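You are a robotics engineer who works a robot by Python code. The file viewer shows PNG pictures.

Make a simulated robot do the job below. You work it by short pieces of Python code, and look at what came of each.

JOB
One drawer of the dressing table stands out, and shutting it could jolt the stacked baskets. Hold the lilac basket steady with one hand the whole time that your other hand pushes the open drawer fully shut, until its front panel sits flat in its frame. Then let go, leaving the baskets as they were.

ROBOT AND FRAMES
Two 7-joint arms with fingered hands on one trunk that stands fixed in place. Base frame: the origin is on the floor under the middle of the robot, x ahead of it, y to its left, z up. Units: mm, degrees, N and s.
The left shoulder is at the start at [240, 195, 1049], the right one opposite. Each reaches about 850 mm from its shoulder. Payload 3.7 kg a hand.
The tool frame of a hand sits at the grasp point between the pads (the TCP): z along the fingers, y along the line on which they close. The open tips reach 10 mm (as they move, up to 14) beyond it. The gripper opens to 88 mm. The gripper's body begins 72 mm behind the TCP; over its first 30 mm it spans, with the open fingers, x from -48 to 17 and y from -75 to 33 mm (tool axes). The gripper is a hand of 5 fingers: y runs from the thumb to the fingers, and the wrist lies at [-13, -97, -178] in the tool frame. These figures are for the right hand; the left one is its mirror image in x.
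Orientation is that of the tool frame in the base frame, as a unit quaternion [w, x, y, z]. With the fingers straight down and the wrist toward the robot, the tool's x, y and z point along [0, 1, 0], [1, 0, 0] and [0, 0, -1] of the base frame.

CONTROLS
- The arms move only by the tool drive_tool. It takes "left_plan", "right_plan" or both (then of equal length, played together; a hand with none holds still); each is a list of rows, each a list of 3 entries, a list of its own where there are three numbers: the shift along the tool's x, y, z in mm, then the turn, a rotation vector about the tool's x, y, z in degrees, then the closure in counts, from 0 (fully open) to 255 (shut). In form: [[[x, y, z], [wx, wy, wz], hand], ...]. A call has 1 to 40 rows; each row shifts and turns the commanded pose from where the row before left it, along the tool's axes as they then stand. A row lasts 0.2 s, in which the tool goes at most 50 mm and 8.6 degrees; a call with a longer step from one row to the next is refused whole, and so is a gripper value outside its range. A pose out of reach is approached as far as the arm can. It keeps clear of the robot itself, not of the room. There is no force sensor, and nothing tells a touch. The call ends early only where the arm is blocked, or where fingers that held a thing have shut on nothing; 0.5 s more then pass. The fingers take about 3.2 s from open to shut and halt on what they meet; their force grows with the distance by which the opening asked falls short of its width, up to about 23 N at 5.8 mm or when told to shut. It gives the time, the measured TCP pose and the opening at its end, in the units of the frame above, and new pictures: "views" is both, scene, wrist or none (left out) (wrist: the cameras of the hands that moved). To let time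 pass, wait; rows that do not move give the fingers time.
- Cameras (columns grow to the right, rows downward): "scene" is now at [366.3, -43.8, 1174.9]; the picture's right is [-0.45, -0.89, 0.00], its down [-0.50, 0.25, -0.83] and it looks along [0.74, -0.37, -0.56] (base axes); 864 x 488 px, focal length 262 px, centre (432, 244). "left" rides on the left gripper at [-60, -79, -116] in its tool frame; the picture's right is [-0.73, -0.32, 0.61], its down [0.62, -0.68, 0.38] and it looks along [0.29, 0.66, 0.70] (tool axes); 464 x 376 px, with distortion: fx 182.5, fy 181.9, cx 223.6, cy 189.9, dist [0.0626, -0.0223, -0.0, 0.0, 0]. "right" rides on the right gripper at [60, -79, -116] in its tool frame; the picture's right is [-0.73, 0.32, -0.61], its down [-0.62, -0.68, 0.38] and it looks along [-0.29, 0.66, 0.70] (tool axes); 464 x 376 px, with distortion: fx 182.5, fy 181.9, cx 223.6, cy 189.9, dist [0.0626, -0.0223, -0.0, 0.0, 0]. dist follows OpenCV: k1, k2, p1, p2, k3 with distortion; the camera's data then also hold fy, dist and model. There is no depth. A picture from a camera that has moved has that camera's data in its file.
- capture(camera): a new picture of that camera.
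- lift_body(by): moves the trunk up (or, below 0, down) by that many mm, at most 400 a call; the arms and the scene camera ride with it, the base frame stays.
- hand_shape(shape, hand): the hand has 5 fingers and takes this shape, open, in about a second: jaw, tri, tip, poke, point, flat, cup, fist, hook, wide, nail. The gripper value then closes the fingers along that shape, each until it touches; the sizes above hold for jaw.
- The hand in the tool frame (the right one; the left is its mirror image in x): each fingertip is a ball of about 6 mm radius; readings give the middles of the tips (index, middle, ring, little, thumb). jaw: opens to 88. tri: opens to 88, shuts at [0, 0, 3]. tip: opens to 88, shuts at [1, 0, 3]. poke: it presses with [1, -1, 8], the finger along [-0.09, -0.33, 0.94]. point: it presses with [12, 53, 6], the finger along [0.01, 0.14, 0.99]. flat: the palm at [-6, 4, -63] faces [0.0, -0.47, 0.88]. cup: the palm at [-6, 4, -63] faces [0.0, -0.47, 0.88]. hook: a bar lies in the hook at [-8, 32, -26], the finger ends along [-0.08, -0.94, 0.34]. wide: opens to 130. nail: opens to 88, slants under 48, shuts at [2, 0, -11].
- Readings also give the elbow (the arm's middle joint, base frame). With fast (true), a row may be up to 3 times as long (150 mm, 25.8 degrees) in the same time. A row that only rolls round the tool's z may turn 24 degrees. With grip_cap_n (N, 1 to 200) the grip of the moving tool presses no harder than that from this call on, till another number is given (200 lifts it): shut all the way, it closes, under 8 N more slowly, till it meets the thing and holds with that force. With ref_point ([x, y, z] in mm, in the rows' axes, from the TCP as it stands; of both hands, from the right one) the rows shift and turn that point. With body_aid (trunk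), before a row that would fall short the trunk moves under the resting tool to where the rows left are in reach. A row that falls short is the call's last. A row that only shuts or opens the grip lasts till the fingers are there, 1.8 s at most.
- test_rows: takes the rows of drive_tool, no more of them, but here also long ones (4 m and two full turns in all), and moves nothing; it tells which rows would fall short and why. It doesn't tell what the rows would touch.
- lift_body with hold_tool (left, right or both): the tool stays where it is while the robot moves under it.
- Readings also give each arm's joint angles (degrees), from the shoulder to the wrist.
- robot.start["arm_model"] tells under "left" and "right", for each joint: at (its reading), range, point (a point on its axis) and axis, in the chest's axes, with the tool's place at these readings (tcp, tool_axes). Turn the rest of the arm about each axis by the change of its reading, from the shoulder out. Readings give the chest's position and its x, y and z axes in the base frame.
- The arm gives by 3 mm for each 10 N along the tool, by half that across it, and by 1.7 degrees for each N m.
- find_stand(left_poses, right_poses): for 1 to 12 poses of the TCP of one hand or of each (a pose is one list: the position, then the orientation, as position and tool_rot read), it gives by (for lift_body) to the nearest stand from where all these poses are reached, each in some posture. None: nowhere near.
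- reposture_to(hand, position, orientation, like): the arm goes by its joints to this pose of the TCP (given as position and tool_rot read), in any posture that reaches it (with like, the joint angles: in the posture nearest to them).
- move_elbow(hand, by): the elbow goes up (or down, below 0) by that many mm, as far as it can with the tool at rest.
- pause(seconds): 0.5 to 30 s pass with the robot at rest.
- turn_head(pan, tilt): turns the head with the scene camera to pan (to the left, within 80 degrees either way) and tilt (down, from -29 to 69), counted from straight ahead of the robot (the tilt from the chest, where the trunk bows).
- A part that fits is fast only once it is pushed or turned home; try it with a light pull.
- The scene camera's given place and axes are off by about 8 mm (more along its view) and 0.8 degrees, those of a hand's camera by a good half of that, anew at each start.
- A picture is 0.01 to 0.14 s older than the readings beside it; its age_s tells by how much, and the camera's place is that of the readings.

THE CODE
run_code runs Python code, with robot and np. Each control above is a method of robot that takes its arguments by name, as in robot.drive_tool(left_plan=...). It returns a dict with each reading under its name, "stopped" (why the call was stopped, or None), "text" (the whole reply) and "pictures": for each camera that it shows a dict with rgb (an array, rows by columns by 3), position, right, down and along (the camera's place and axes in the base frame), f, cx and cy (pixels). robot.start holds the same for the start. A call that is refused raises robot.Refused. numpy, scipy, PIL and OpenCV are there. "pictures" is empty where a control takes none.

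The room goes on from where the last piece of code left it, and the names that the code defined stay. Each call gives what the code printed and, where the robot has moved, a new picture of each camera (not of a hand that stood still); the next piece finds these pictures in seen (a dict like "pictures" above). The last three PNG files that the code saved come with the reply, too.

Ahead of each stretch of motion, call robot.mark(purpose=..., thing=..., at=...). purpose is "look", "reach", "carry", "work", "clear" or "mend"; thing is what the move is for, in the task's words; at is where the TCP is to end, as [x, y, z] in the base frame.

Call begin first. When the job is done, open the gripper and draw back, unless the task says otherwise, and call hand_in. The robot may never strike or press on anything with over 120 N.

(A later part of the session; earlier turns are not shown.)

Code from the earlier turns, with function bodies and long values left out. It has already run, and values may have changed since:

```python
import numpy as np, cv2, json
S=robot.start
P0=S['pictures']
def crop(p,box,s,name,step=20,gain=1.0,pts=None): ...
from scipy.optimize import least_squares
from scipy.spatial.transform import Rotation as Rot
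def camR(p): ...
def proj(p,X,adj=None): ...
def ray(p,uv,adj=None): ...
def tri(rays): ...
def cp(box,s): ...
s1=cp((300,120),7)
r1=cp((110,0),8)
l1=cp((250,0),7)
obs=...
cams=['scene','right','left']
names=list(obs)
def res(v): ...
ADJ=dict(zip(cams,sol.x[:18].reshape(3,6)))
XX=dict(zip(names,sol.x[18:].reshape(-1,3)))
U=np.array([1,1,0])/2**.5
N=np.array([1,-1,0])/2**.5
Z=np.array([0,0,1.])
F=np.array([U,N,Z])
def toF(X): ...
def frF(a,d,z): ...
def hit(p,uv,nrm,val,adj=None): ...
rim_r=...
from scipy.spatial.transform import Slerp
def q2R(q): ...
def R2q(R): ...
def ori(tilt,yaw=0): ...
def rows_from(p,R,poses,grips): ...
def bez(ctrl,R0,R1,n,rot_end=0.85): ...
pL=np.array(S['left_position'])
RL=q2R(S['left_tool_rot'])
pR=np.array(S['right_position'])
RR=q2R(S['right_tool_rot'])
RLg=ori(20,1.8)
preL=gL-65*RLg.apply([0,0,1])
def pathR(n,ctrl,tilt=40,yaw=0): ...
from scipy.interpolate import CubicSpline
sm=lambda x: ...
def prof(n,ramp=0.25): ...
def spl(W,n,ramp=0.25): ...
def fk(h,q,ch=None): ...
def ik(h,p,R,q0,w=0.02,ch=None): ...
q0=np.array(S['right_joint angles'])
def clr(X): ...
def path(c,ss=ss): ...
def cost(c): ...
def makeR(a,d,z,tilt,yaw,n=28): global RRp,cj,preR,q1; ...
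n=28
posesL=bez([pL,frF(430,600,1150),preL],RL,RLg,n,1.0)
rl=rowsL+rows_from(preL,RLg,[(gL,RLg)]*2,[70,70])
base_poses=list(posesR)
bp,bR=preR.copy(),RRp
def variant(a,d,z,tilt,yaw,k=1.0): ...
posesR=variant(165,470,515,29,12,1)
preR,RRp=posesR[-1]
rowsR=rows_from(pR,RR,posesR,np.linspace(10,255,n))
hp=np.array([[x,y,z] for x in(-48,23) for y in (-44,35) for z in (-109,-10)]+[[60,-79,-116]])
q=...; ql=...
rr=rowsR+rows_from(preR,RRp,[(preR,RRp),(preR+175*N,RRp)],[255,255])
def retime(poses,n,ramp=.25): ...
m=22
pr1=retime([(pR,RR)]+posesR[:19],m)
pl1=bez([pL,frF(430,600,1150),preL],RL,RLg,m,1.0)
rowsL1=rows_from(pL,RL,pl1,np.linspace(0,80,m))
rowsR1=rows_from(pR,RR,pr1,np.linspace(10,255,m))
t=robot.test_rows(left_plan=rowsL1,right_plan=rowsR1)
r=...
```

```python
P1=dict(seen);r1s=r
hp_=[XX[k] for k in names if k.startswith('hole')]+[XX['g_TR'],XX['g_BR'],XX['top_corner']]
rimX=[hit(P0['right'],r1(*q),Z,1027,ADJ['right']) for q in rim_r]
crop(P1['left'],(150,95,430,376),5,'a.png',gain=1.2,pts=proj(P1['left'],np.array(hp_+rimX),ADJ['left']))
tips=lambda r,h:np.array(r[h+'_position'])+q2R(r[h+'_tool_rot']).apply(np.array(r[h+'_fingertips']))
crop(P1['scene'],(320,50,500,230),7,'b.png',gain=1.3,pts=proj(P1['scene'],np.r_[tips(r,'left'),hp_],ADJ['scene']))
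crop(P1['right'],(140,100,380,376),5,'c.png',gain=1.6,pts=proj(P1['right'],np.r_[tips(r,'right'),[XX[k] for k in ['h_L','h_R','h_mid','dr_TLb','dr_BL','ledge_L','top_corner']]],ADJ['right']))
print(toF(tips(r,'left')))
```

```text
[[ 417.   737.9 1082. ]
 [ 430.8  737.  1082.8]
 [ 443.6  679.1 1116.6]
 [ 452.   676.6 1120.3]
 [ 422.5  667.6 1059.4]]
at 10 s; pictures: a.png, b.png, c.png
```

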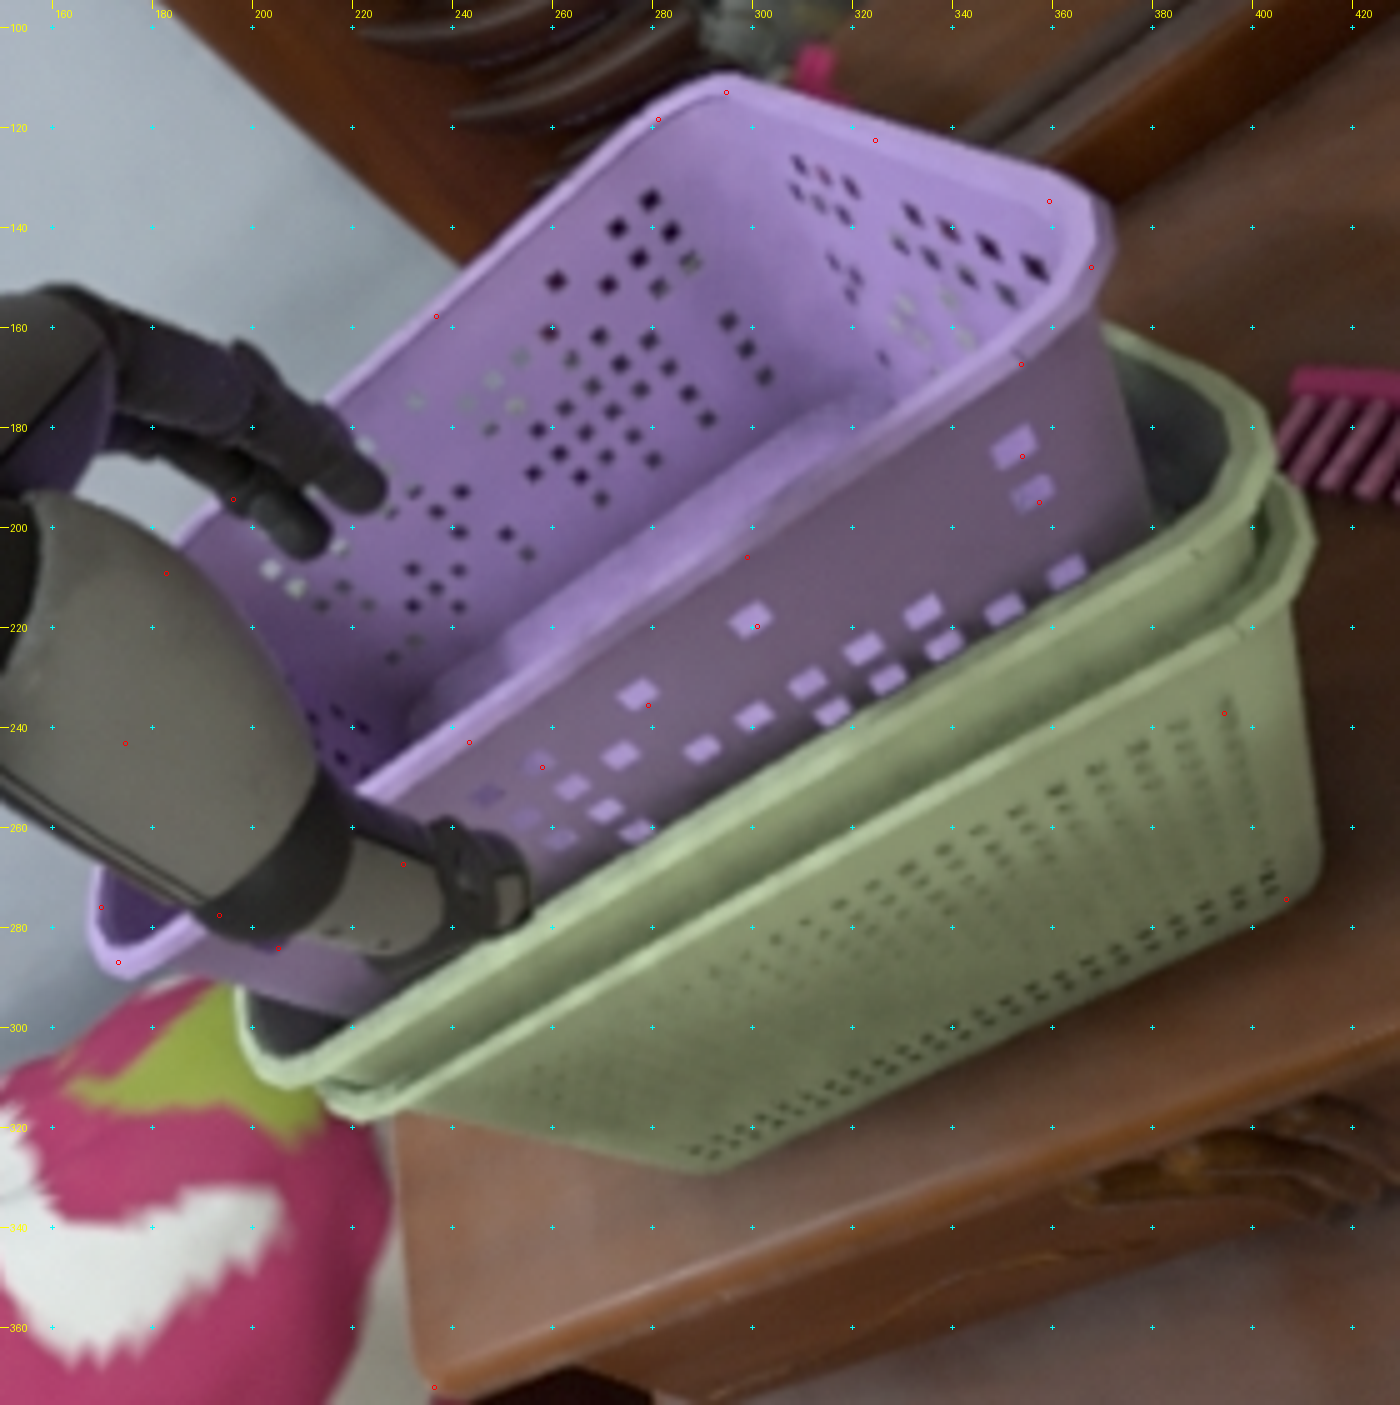

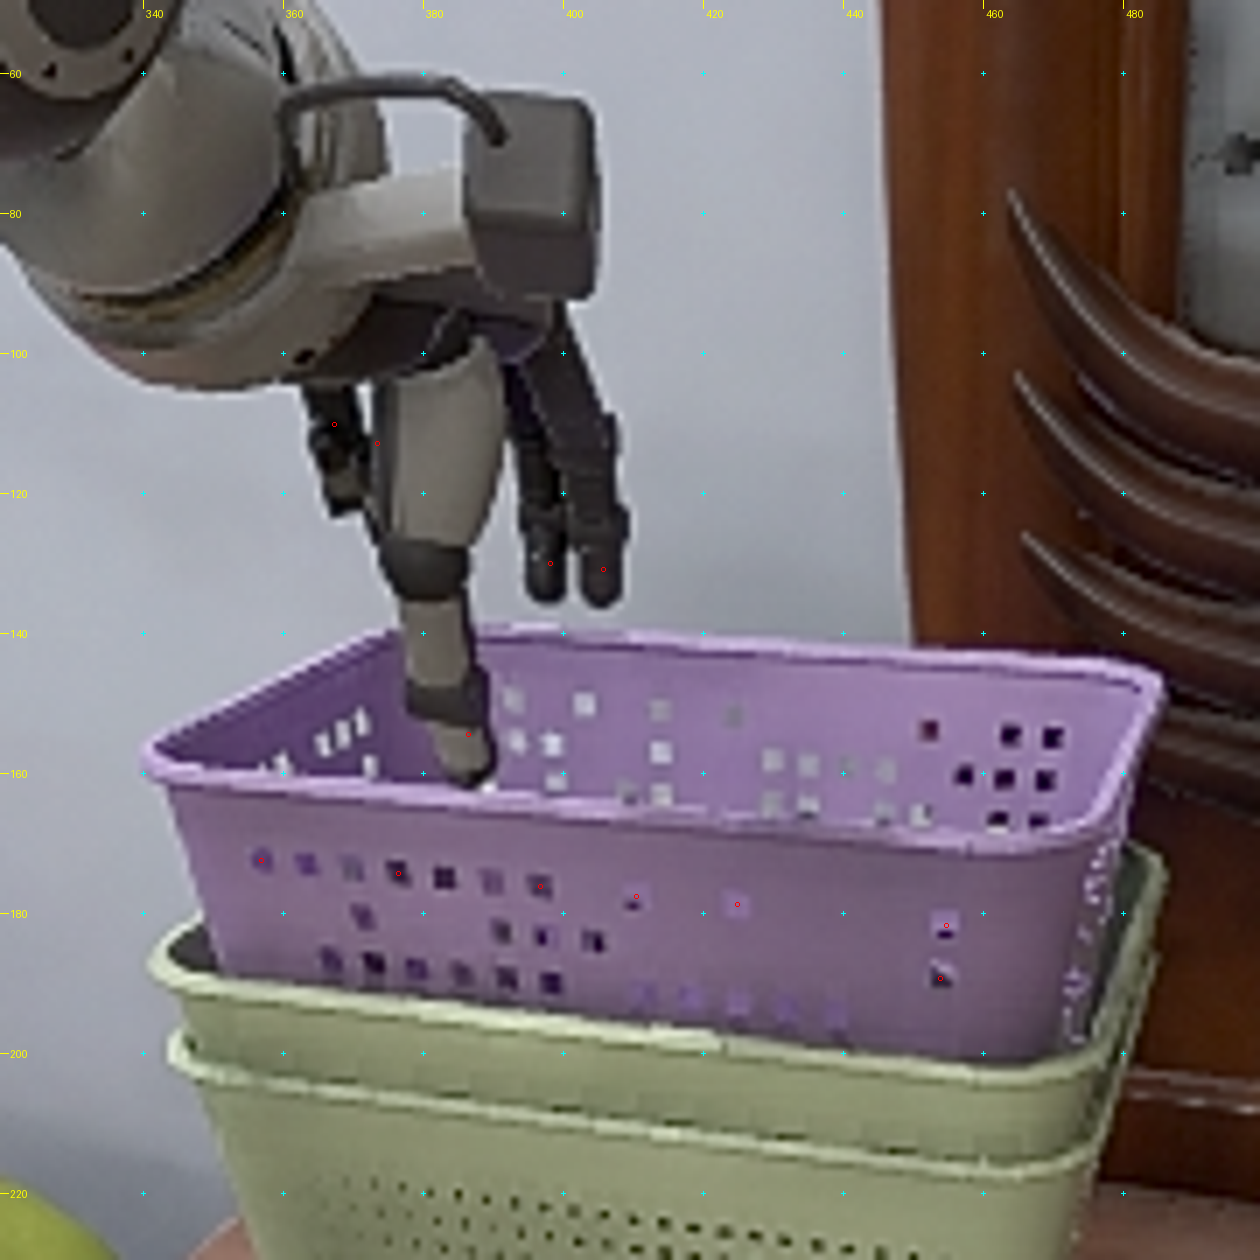

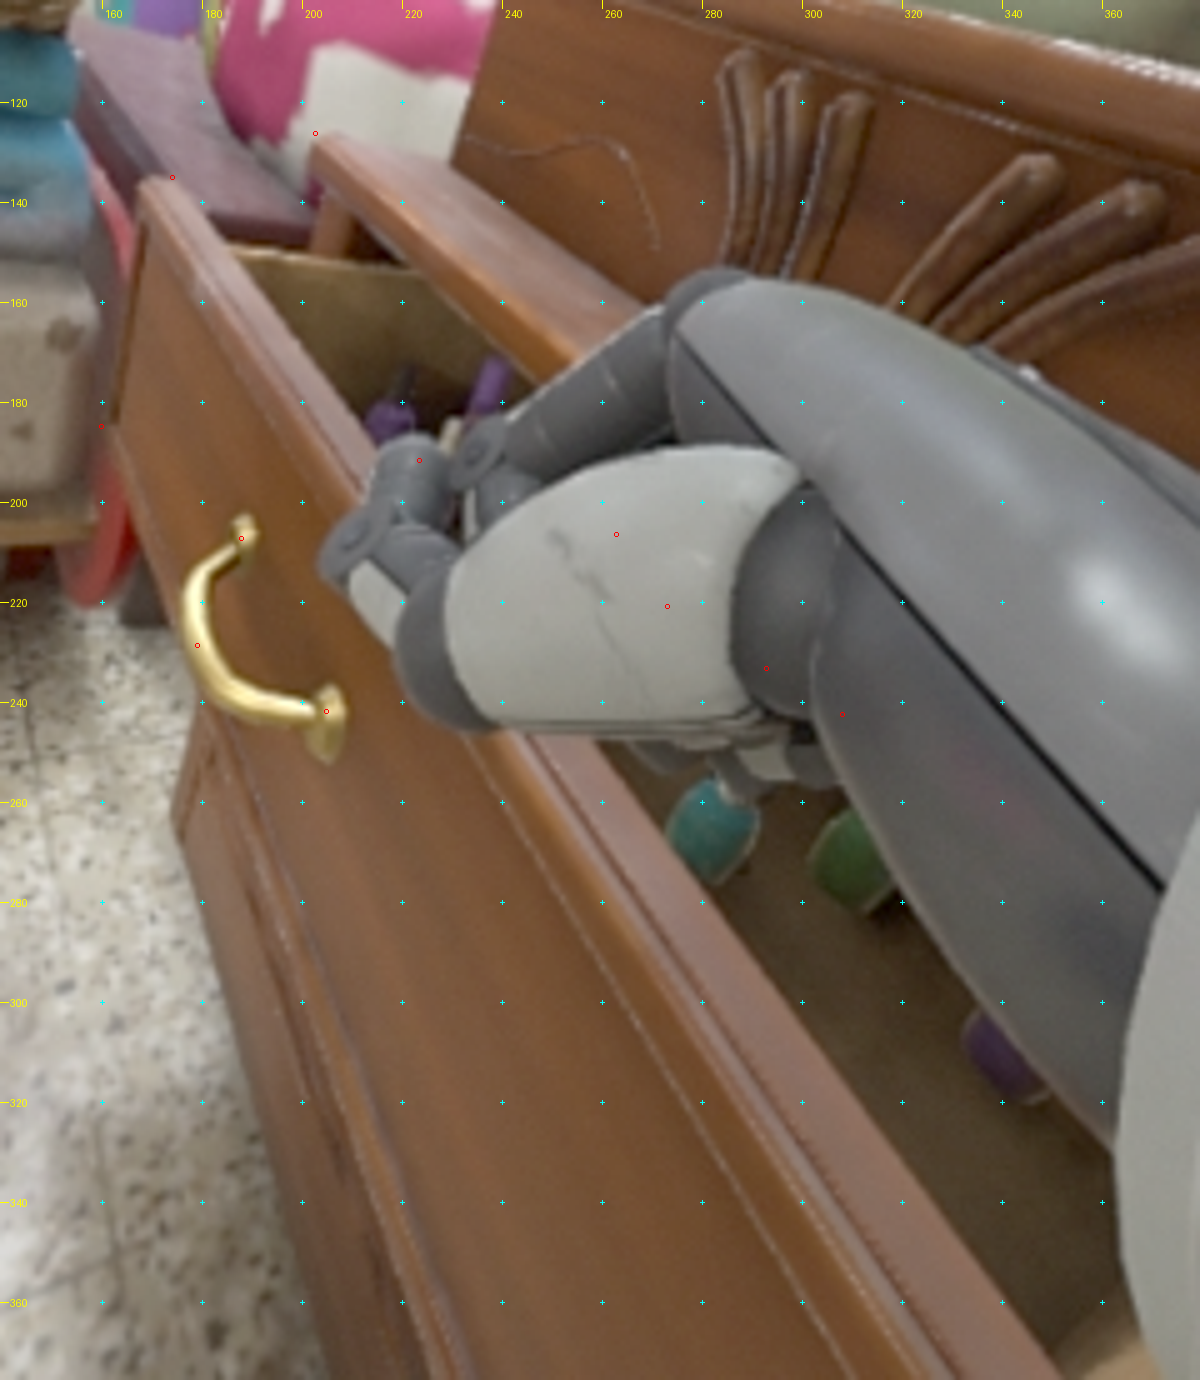

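```python
l3=cp((150,95),5);r3=cp((140,100),5);s3=cp((320,50),7)
ob2={n:[(c,P0[c],uv) for c,uv in obs[n].items()] for n in names if n not in('dr_TRf','h_mid','dr_BL','lil_FL','riser_L')}
for k,q in {'hole7':(539,761),'hole9':(638,694),'hole11':(750,619),'hole15':(1014,447),'hole15b':(1032,493),'g_TR':(1227,702),'g_BR':(1273,891)}.items(): ob2[k].append(('left',P1['left'],l3(*q)))
for k,q in {'h_L':(241,540),'h_R':(326,711),'dr_TLb':(165,178),'ledge_L':(318,140)}.items(): ob2[k].append(('right',P1['right'],r3(*q)))
for k,a,b in [('bk1',(1191,247),(651,200)),('bk2',(1151,245),(618,227)),('bk3',(1069,240),(557,280)),('bk4',(1185,292),(671,232)),('bk5',(1104,286),(608,285)),('r3a',(877,514),(807,683)),('r3b',(976,524),(923,610))]:
    ob2[k]=[('scene',P0['scene'],s1(*a)),('left',P1['left'],l3(*b))]
ob2['r3a'].append(('left',P0['left'],l1(719,320)));ob2['r3b'].append(('left',P0['left'],l1(841,268)))
tl=tips(r1s,'left')
known=[(tl[0],'scene',P1['scene'],s3(602,585)),(tl[1],'scene',P1['scene'],s3(546,582)),(tl[0],'left',P1['left'],l3(357,485)),(tl[1],'left',P1['left'],l3(302,531))]
for X,c,p,uv in known: print(proj(p,X,ADJ[c])[0]-uv)
nm2=list(ob2)
X0=np.array([tri([ray(p,uv,ADJ[c]) for c,p,uv in ob2[k]]) for k in nm2])
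def res2(v):
    adj=v[:18].reshape(3,6);X=v[18:].reshape(-1,3);r=[]
    for i,k in enumerate(nm2):
        for c,p,uv in ob2[k]: r+=list((proj(p,X[i],adj[cams.index(c)])[0]-uv)/0.5)
    sig=np.array([[5,5,8,.5,.5,.5],[3,3,4,.3,.3,.3],[3,3,4,.3,.3,.3]])
    return np.r_[r,(adj/sig).ravel()]
sol=least_squares(res2,np.r_[np.zeros(18),X0.ravel()],loss='soft_l1')
AD2=dict(zip(cams,sol.x[:18].reshape(3,6)));X2=dict(zip(nm2,sol.x[18:].reshape(-1,3)))
print({k:np.round(v,2).tolist() for k,v in AD2.items()})
for k in nm2: print(k,toF(X2[k]),[np.round(proj(p,X2[k],AD2[c])[0]-uv,1).tolist() for c,p,uv in ob2[k]])
for X,c,p,uv in known: print(proj(p,X,AD2[c])[0]-uv)
for zz in (1024,1027,1030):
    print(zz,toF(hit(P0['scene'],s1(700,315),Z,zz,AD2['scene'])),toF(hit(P0['right'],r1(562,370),Z,zz,AD2['right'])),toF(hit(P1['left'],l3(440,738),Z,zz,AD2['left'])))
```

```text
[ 0.2 -2.2]
[ 0.7 -2.6]
[-0.5 -1.1]
[-0.2 -1.9]
{'scene': [2.65, 4.06, -3.55, 0.16, 0.34, 0.31], 'right': [0.36, -0.19, -0.26, 0.1, -0.04, -0.35], 'left': [-0.13, -0.67, -3.57, 0.05, 0.14, -0.28]}
top_corner [666.2 707.1 773.8] [[0.3, 0.3], [0.2, -0.4], [-0.1, 0.1]]
ledge_L [652.4 632.4 624. ] [[-0.1, -0.0], [0.9, -0.0], [0.4, 0.2], [-0.6, -0.1]]
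ledge_R [ 19.8 629.9 631.1] [[-0.1, -0.1], [-0.1, 0.2]]
riser_R [ 21.1 709.5 632.4] [[0.1, 0.1], [0.1, -0.2]]
dr_TLb [594.6 531.4 602.6] [[-0.5, 0.0], [-0.6, 0.3], [0.1, -0.3], [1.1, 0.1]]
dr_TRb [ 73.7 533.4 598.3] [[0.0, 0.1], [0.0, -0.1]]
h_L [381.9 517.7 528.4] [[0.1, -0.1], [-0.1, 0.1], [-0.0, -0.0]]
h_R [289.  516.  532.4] [[0.0, -0.0], [-0.1, 0.2], [0.0, -0.0]]
ycombL [372.4 634.6 448.4] [[-0.0, -0.1], [-0.2, 0.2], [-0.1, -0.1]]
ycombR [221.6 621.9 450.2] [[0.0, -0.0], [0.1, -0.1], [0.0, 0.1]]
wcombR [427.9 613.3 446.3] [[-0.0, -0.2], [-0.1, 0.2], [-0.0, 0.2]]
brush_end [122.5 728.5 783.2] [[0.0, 0.0], [0.0, -0.0]]
hole1 [ 516.8  720.4 1004.7] [[-0.1, -0.1], [0.2, 0.1], [0.1, 0.0]]
hole4 [ 474.9  721.3 1005.1] [[-0.0, 0.0], [0.0, -0.0]]
hole7 [ 433.   723.  1005.2] [[0.1, 0.1], [-0.0, 0.1], [-0.2, -0.1], [-0.0, -0.1]]
hole9 [ 406.   724.1 1005. ] [[0.1, -0.0], [-0.3, 0.0], [0.1, -0.1]]
hole11 [ 378.   724.7 1005.8] [[0.0, -0.0], [-0.4, -0.0], [-0.2, 0.1], [0.1, -0.2]]
hole15 [ 322.3  726.8 1005.6] [[0.0, 0.0], [-0.1, -0.0], [0.0, -0.0], [0.0, 0.0]]
hole15b [323.5 728.5 990.7] [[-0.2, 0.1], [0.1, -0.2], [0.0, 0.0], [-0.0, 0.1]]
Lh1 [ 561.   858.  1004.7] [[-0.2, 0.1], [0.1, -0.2], [-0.0, 0.0]]
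Lh3 [ 559.7  830.6 1005. ] [[0.0, -0.0], [0.0, 0.1], [0.0, -0.0]]
g_TR [316.3 722.3 909.9] [[0.2, -0.1], [0.7, -0.2], [-0.2, 0.8]]
g_BR [325.8 734.6 794.5] [[-0.1, 0.1], [-0.1, -0.1], [0.1, -0.1]]
bk1 [ 329.8  907.9 1006.1] [[0.0, -0.0], [0.0, 0.0]]
bk2 [ 343.6  909.9 1005.2] [[0.1, -0.1], [0.0, 0.1]]
bk3 [ 371.5  908.3 1005.2] [[0.1, -0.1], [-0.0, 0.1]]
bk4 [330.7 908.4 990.9] [[0.0, -0.0], [0.0, 0.0]]
bk5 [358.7 907.6 990.7] [[0.0, -0.0], [-0.0, 0.0]]
r3a [379.1 727.6 976.8] [[0.0, 0.0], [0.1, -0.1], [-0.3, -0.0]]
r3b [351.6 728.9 976.9] [[-0.0, 0.1], [0.0, 0.0], [-0.0, -0.1]]
[-0.1 -1.5]
[ 0.4 -1.9]
[-1.1 -1.9]
[-0.7 -2.8]
1024 [ 431.4  735.4 1024. ] [ 444.7  723.2 1024. ] [ 445.4  725.8 1024. ]
1027 [ 427.2  726.4 1027. ] [ 439.   720.3 1027. ] [ 443.4  722.7 1027. ]
1030 [ 423.1  717.4 1030. ] [ 433.3  717.5 1030. ] [ 441.5  719.6 1030. ]
at 10 s; pictures: none, as the robot has not moved
```

```python
gL=frF(424,721,1016)
p0=np.array(r['left_position'])
m=7
pl2=[(p0+(gL-p0)*x,RLg) for x in prof(m,.45)]
robot.mark(purpose='reach',thing='lilac basket',at=gL.tolist())
r=robot.drive_tool(left_plan=rows_from(p0,RLg,pl2,np.linspace(90,165,m)),views='both',grip_cap_n=7)
print(r['text']);print(toF(r['left_position']),toF(tips(r,'left')))
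P2=r['pictures']
hp_=np.array([X2[k] for k in nm2 if k.startswith(('hole','bk','r3'))])
crop(P2['left'],(130,90,410,340),5,'a.png',gain=1.3,pts=proj(P2['left'],hp_,AD2['left']))
crop(P2['scene'],(330,90,500,230),8,'b.png',gain=1.3,pts=proj(P2['scene'],hp_,AD2['scene']))
```

```text
t: 11.4
left_position: [809.7, -208.7, 1015.8]
left_tool_rot: [0.158, 0.905, 0.39, 0.068]
left_finger_gap: 33.2
left_shape: tri
left_fingertips: [[-7.4, 22.2, 3.5], [6.9, 21.8, 3.7], [21.6, -5.9, -48.1], [31.6, -6.3, -51.4], [-0.1, -22.9, 2.6]]
left_joint angles: [134.2, 1.0, -76.7, 69.6, 62.0, -52.9, 31.6]
left_elbow: [571.1, 173.1, 1074.9]
right_position: [472.9, -181.5, 651.9]
right_tool_rot: [-0.057, 0.621, 0.724, 0.295]
right_finger_gap: 0.1
right_shape: fist
right_fingertips: [[4.1, -4.1, -49.3], [-7.8, -5.7, -47.5], [-19.7, -8.2, -52.9], [-30.6, -8.2, -55.6], [17.2, 15.1, -16.1]]
right_joint angles: [49.0, 77.8, -79.4, 131.1, -65.6, -40.1, 142.4]
right_elbow: [257.8, -513.4, 948.6]
left joints allow a turn about the tool's z of: [60.0, -70.0]
trunk travel left (down, up): [-79.0, 337.0]
chest position: [226.1, -0.4, 1062.2]
chest axes: [[0.7598, 0.0, -0.6501], [0.0, 1.0, 0.0], [0.6501, 0.0, 0.7598]]
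head pan, tilt: [-26.8, 33.9]
[ 425.   720.1 1015.8] [[ 418.2  742.4 1020. ]
 [ 432.5  741.7 1019.7]
 [ 446.   697.7 1059.1]
 [ 455.9  695.9 1062. ]
 [ 424.3  699.5 1005.6]]
at 11 s; pictures: scene, left, a.png, b.png
```

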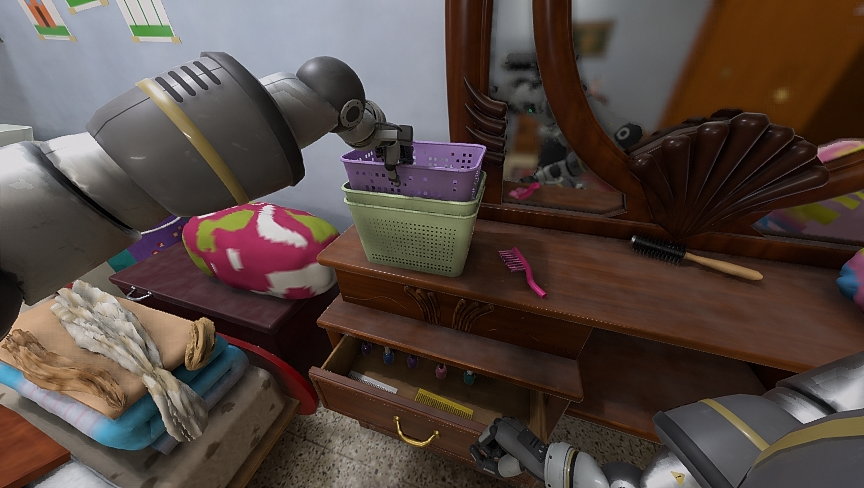

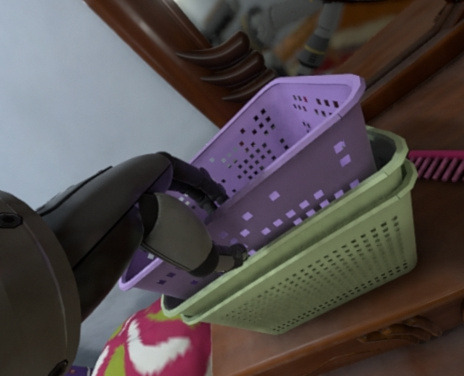

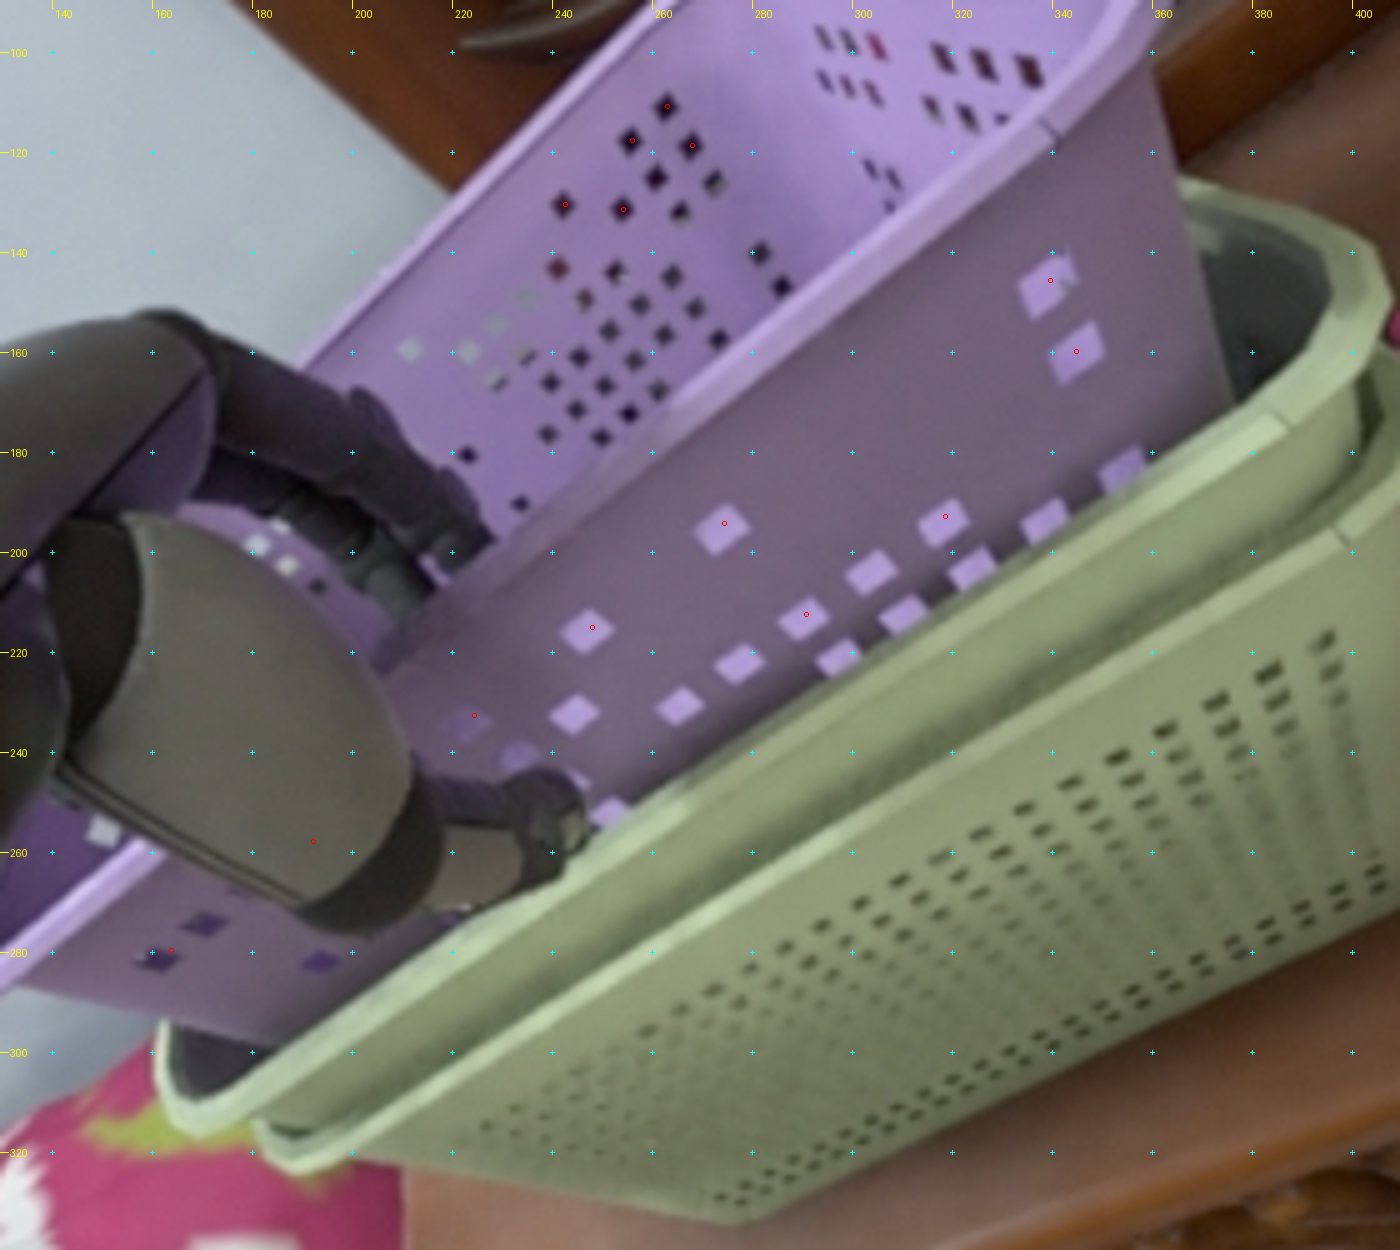

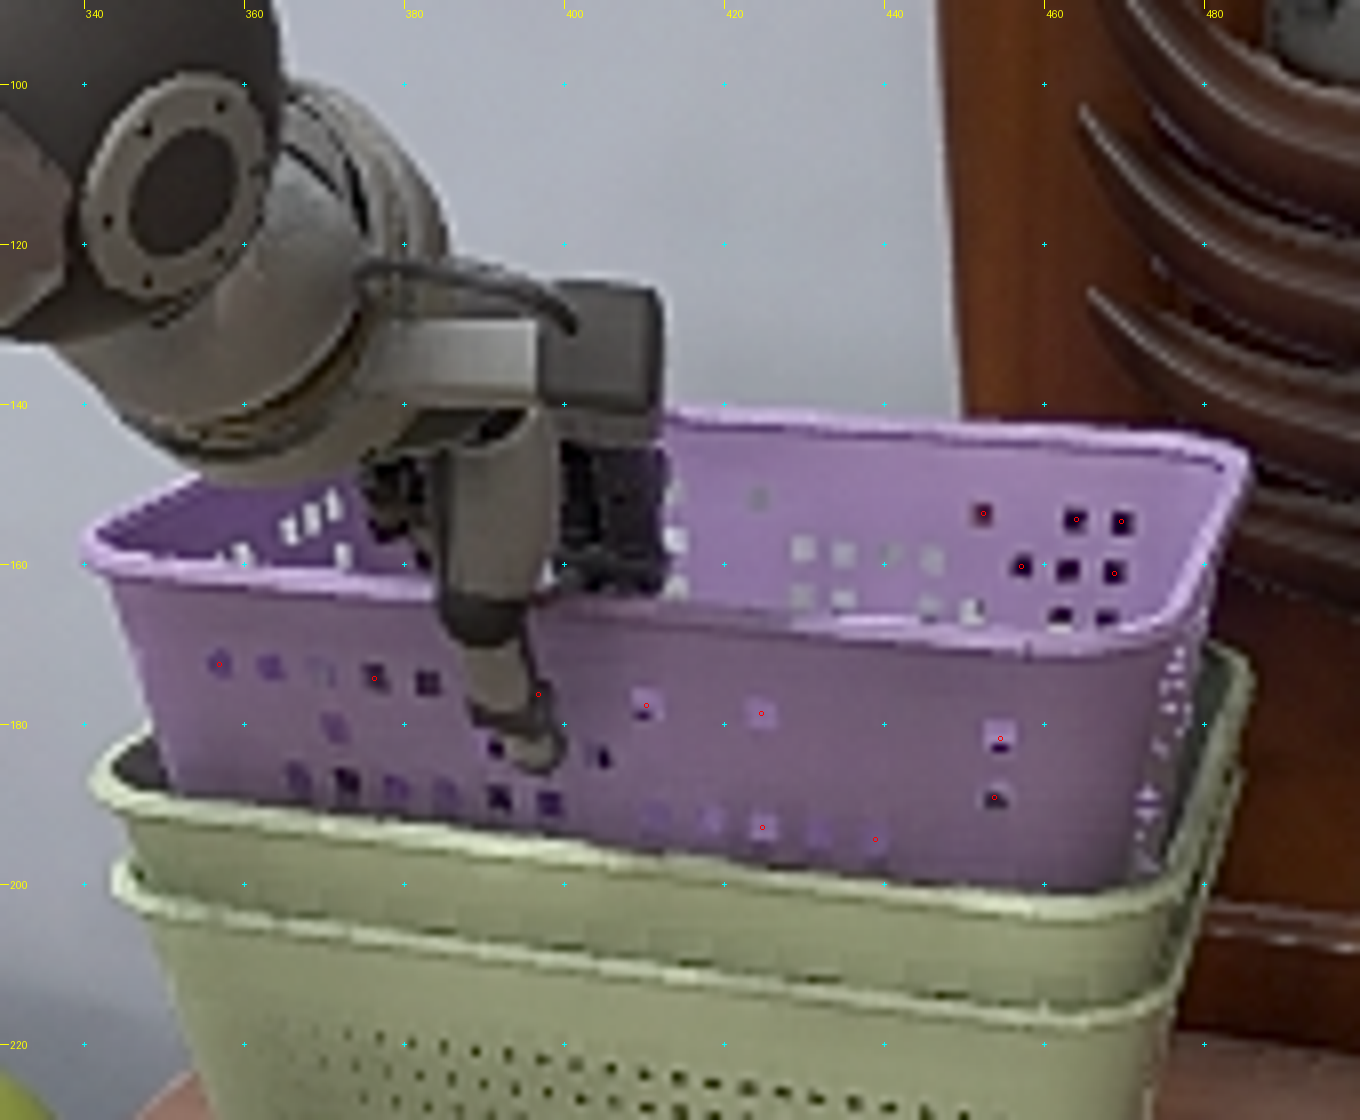

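```python
robot.mark(purpose='work',thing='lilac basket (hold steady)',at=gL.tolist())
r=robot.drive_tool(left_plan=[[[0,0,0],[0,0,0],255]]*2,views='both',grip_cap_n=7)
print(r['text']);print(toF(r['left_position']),toF(tips(r,'left')))
P3=r['pictures']
crop(P3['left'],(130,90,410,340),5,'a.png',gain=1.3,pts=proj(P3['left'],hp_,AD2['left']))
crop(P3['scene'],(330,90,500,230),8,'b.png',gain=1.3,pts=proj(P3['scene'],hp_,AD2['scene']))
```

```text
t: 13.7
left_position: [810.0, -208.5, 1015.9]
left_tool_rot: [0.158, 0.904, 0.391, 0.067]
left_finger_gap: 0.1
left_shape: tri
left_fingertips: [[-8.0, 4.0, 2.9], [8.0, 3.8, 2.7], [20.4, -6.8, -51.3], [29.3, -7.0, -54.7], [-0.2, -7.7, 2.1]]
left_joint angles: [134.2, 1.0, -76.7, 69.5, 62.0, -52.9, 31.6]
left_elbow: [571.1, 173.1, 1074.9]
right_position: [473.0, -181.5, 651.8]
right_tool_rot: [-0.057, 0.621, 0.724, 0.295]
right_finger_gap: 0.1
right_shape: fist
right_fingertips: [[4.1, -4.1, -49.3], [-7.8, -5.7, -47.5], [-19.7, -8.2, -52.9], [-30.6, -8.2, -55.6], [17.2, 15.1, -16.1]]
right_joint angles: [49.0, 77.8, -79.4, 131.1, -65.6, -40.1, 142.4]
right_elbow: [257.8, -513.4, 948.6]
left joints allow a turn about the tool's z of: [60.0, -70.0]
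trunk travel left (down, up): [-79.0, 337.0]
chest position: [226.3, -0.4, 1062.2]
chest axes: [[0.7597, 0.0, -0.6503], [0.0, 1.0, 0.0], [0.6503, 0.0, 0.7597]]
head pan, tilt: [-26.8, 33.9]
[ 425.3  720.2 1015.9] [[ 417.5  725.2 1014.5]
 [ 433.5  724.4 1014.6]
 [ 445.1  695.8 1061.8]
 [ 454.   694.2 1064.9]
 [ 424.9  713.7 1011.3]]
at 14 s; pictures: scene, left, a.png, b.png
```

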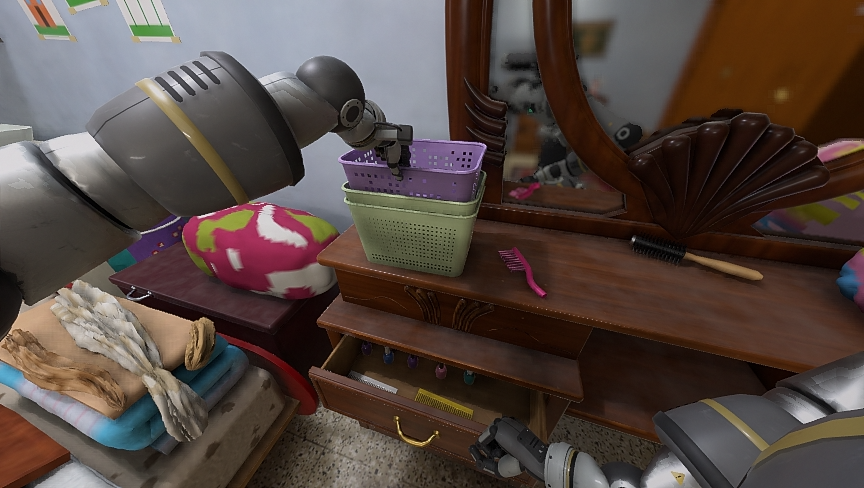

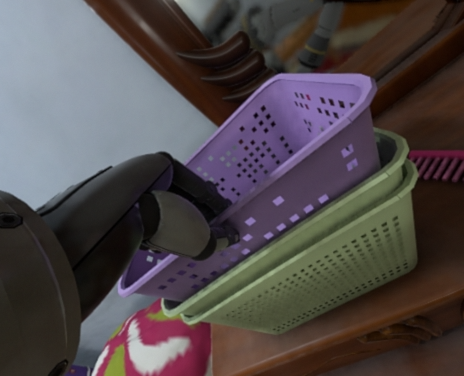

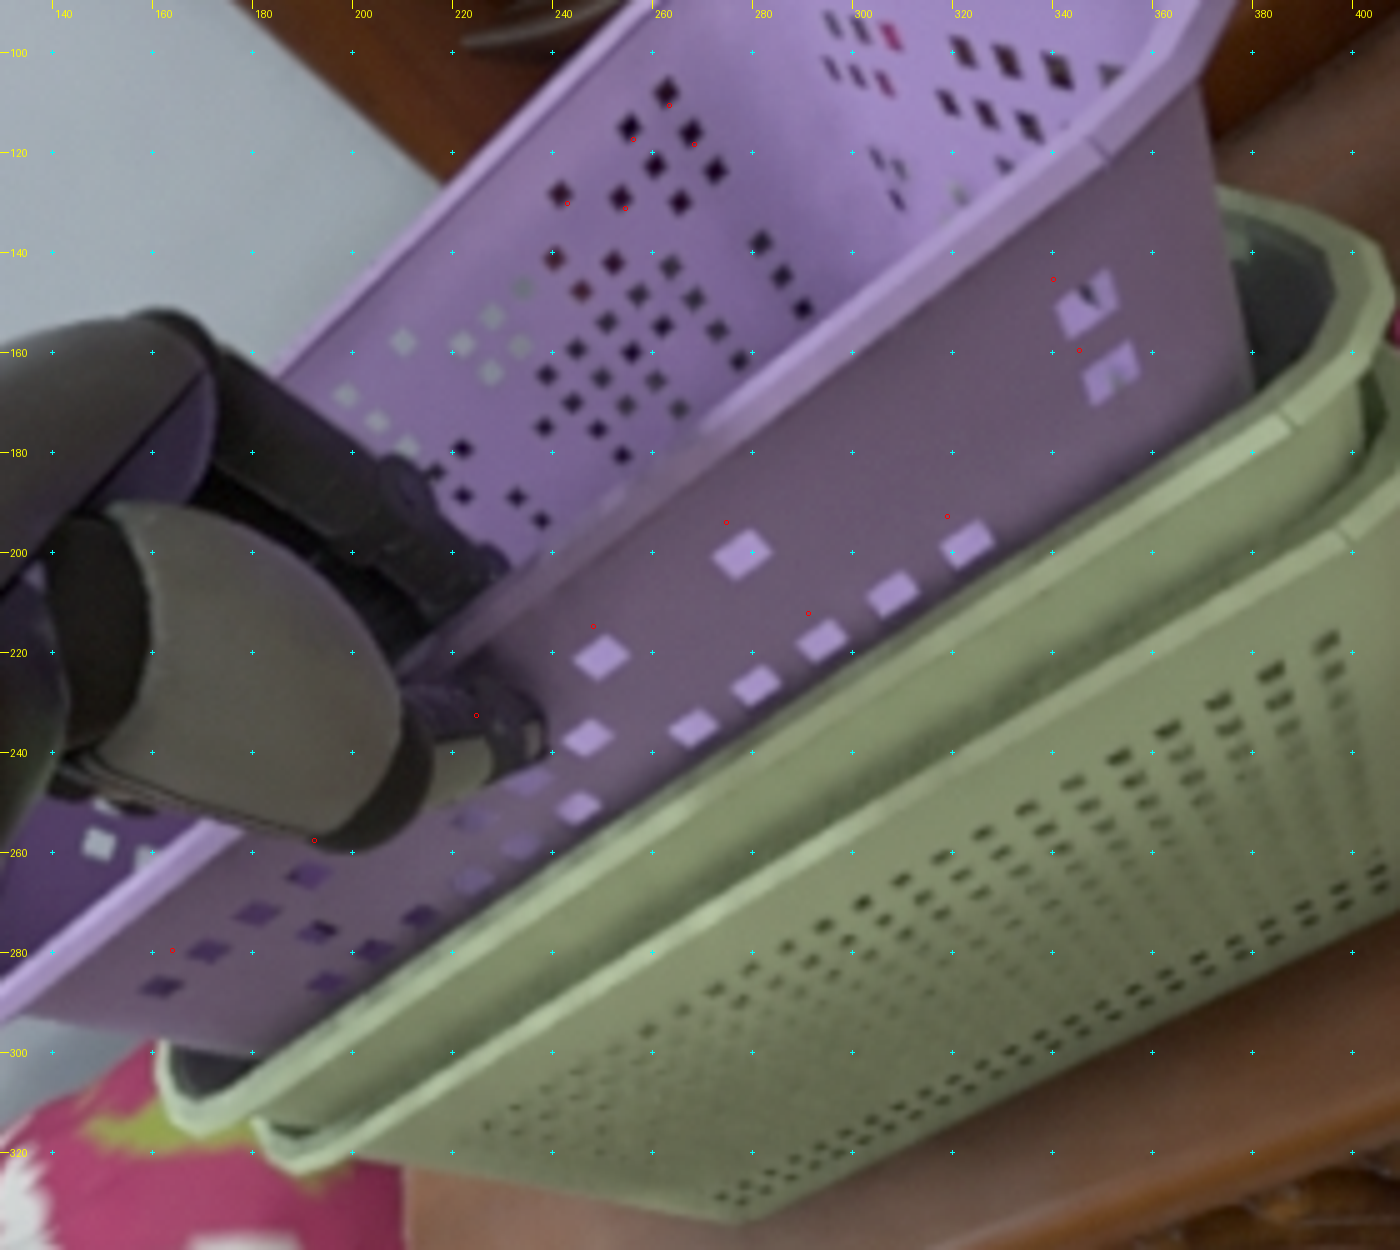

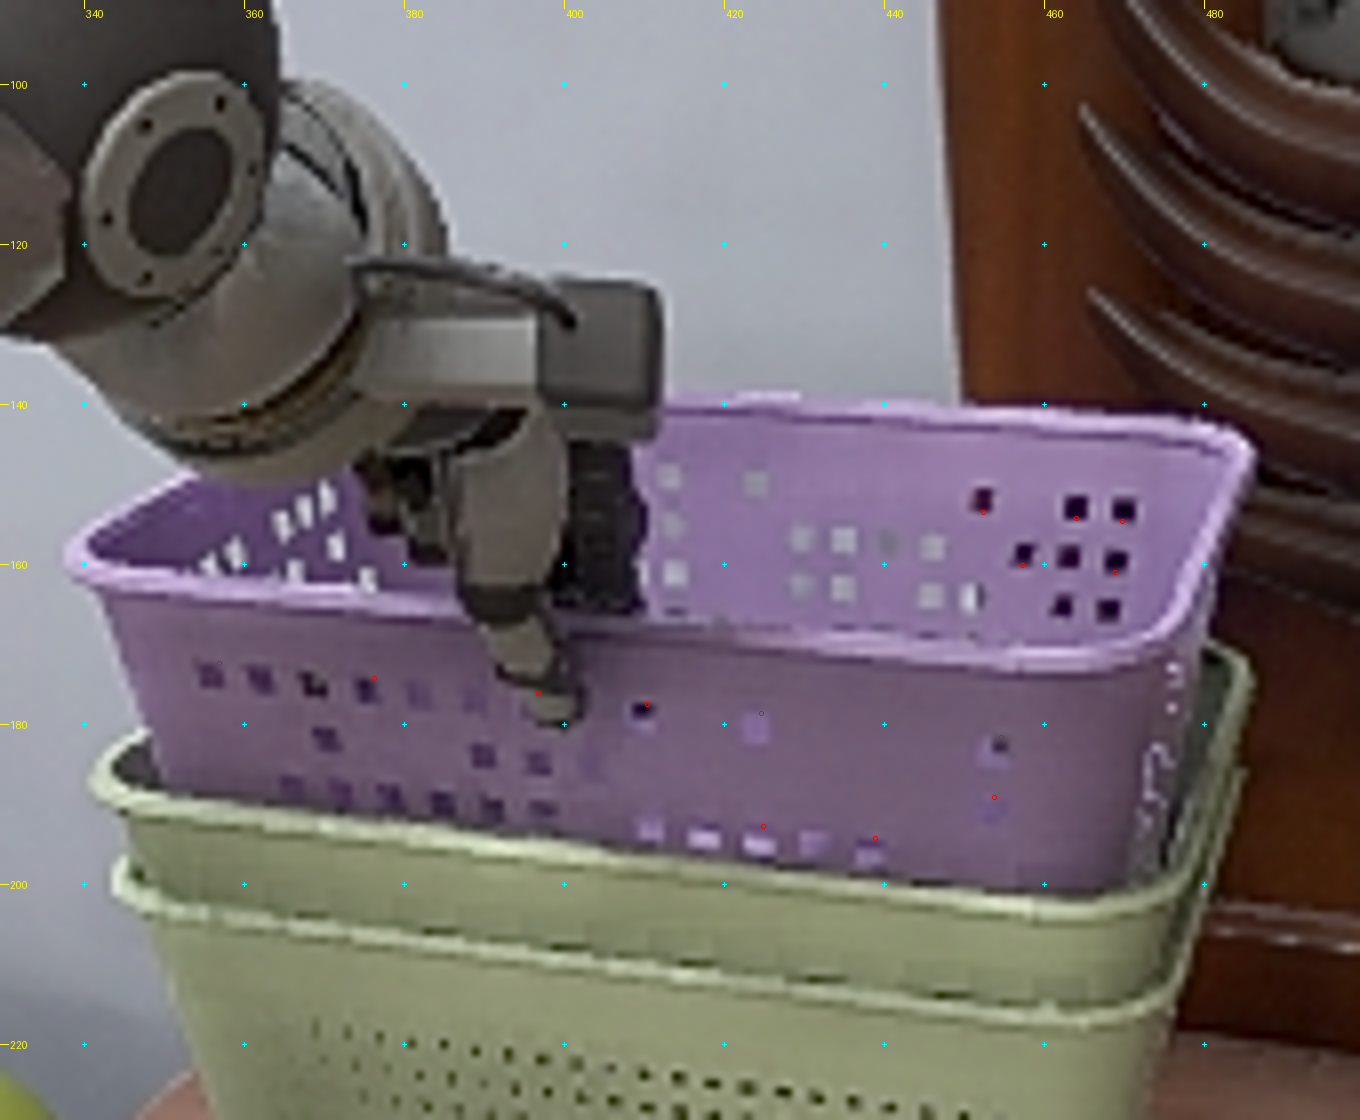

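```python
l4=cp((130,90),5);s4=cp((330,90),8)
ks=['hole1','hole9','hole11','hole15','hole15b','bk1','bk2','bk3','bk4','bk5','r3a','r3b']
before=[(158,962),(587,631),(722,529),(1047,285),(1076,353),(666,108),(631,142),(563,206),(691,147),(622,210),(803,619),(943,523)]
after=[(163,987),(601,657),(742,554),(1086,305),(1111,374),(666,93),(629,128),(559,194),(691,133),(621,198),(821,640),(966,545)]
sb=[(219,664),(647,704),(762,713),(1000,738),(996,798),(1121,523),(1075,520),(981,514),(1114,573),(1021,567),(762,827),(875,839)]
sa=[(210,676),(641,716),(757,728),(994,752),(990,811),(1124,510),(1076,507),(982,500),(1116,560),(1023,554),(758,843),(871,855)]
Xk=np.array([X2[k] for k in ks]);c0=frF(425,722.6,1013)
def fitpose(pl,ul,ps,us):
    def f(v):
        X=Rot.from_rotvec(np.radians(v[3:]@F)).apply(Xk-c0)+c0+v[:3]@F
        return np.r_[(proj(pl,X,AD2['left'])-[l4(*q) for q in ul]).ravel(),(proj(ps,X,AD2['scene'])-[s4(*q) for q in us]).ravel()]
    s=least_squares(f,np.zeros(6));return s.x,np.abs(s.fun).max()
print(fitpose(P2['left'],before,P2['scene'],sb));print(fitpose(P3['left'],after,P3['scene'],sa))
crop(P3['left'],(180,170,270,260),14,'a.png',gain=1.9,step=10,pts=proj(P3['left'],tips(r,'left'),AD2['left']))
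# frame plane from the right camera
for q in [(310,250),(325,200)]:
    print([toF(hit(P1['right'],r3(*q),U,a,AD2['right'])) for a in (630,640,650)])
for q in [(347,252),(357,222)]:
    print([toF(hit(P1['right'],r3(*q),U,a,AD2['right'])) for a in (590,598)])
crop(P1['right'],(150,220,260,376),8,'b.png',gain=1.9,step=10)
crop(P1['right'],(180,115,240,175),16,'c.png',gain=1.9,step=10)
```

```text
(array([ 0.5, -1.4,  1. ,  0.1,  0.2,  0.1]), np.float64(0.9718374193313366))
(array([ 0.3, -7.1, -0.7, -2.1,  0.3, -0.3]), np.float64(0.8253443853415092))
[array([630. , 636. , 561.2]), array([640. , 640.9, 557.6]), array([650. , 645.7, 554. ])]
[array([630. , 637.7, 594.4]), array([640. , 642.6, 591.5]), array([650. , 647.5, 588.5])]
[array([590. , 640.6, 577.3]), array([598. , 644.9, 574.5])]
[array([590. , 641.8, 596.4]), array([598. , 646.1, 593.8])]
at 14 s; pictures: a.png, b.png, c.png
```

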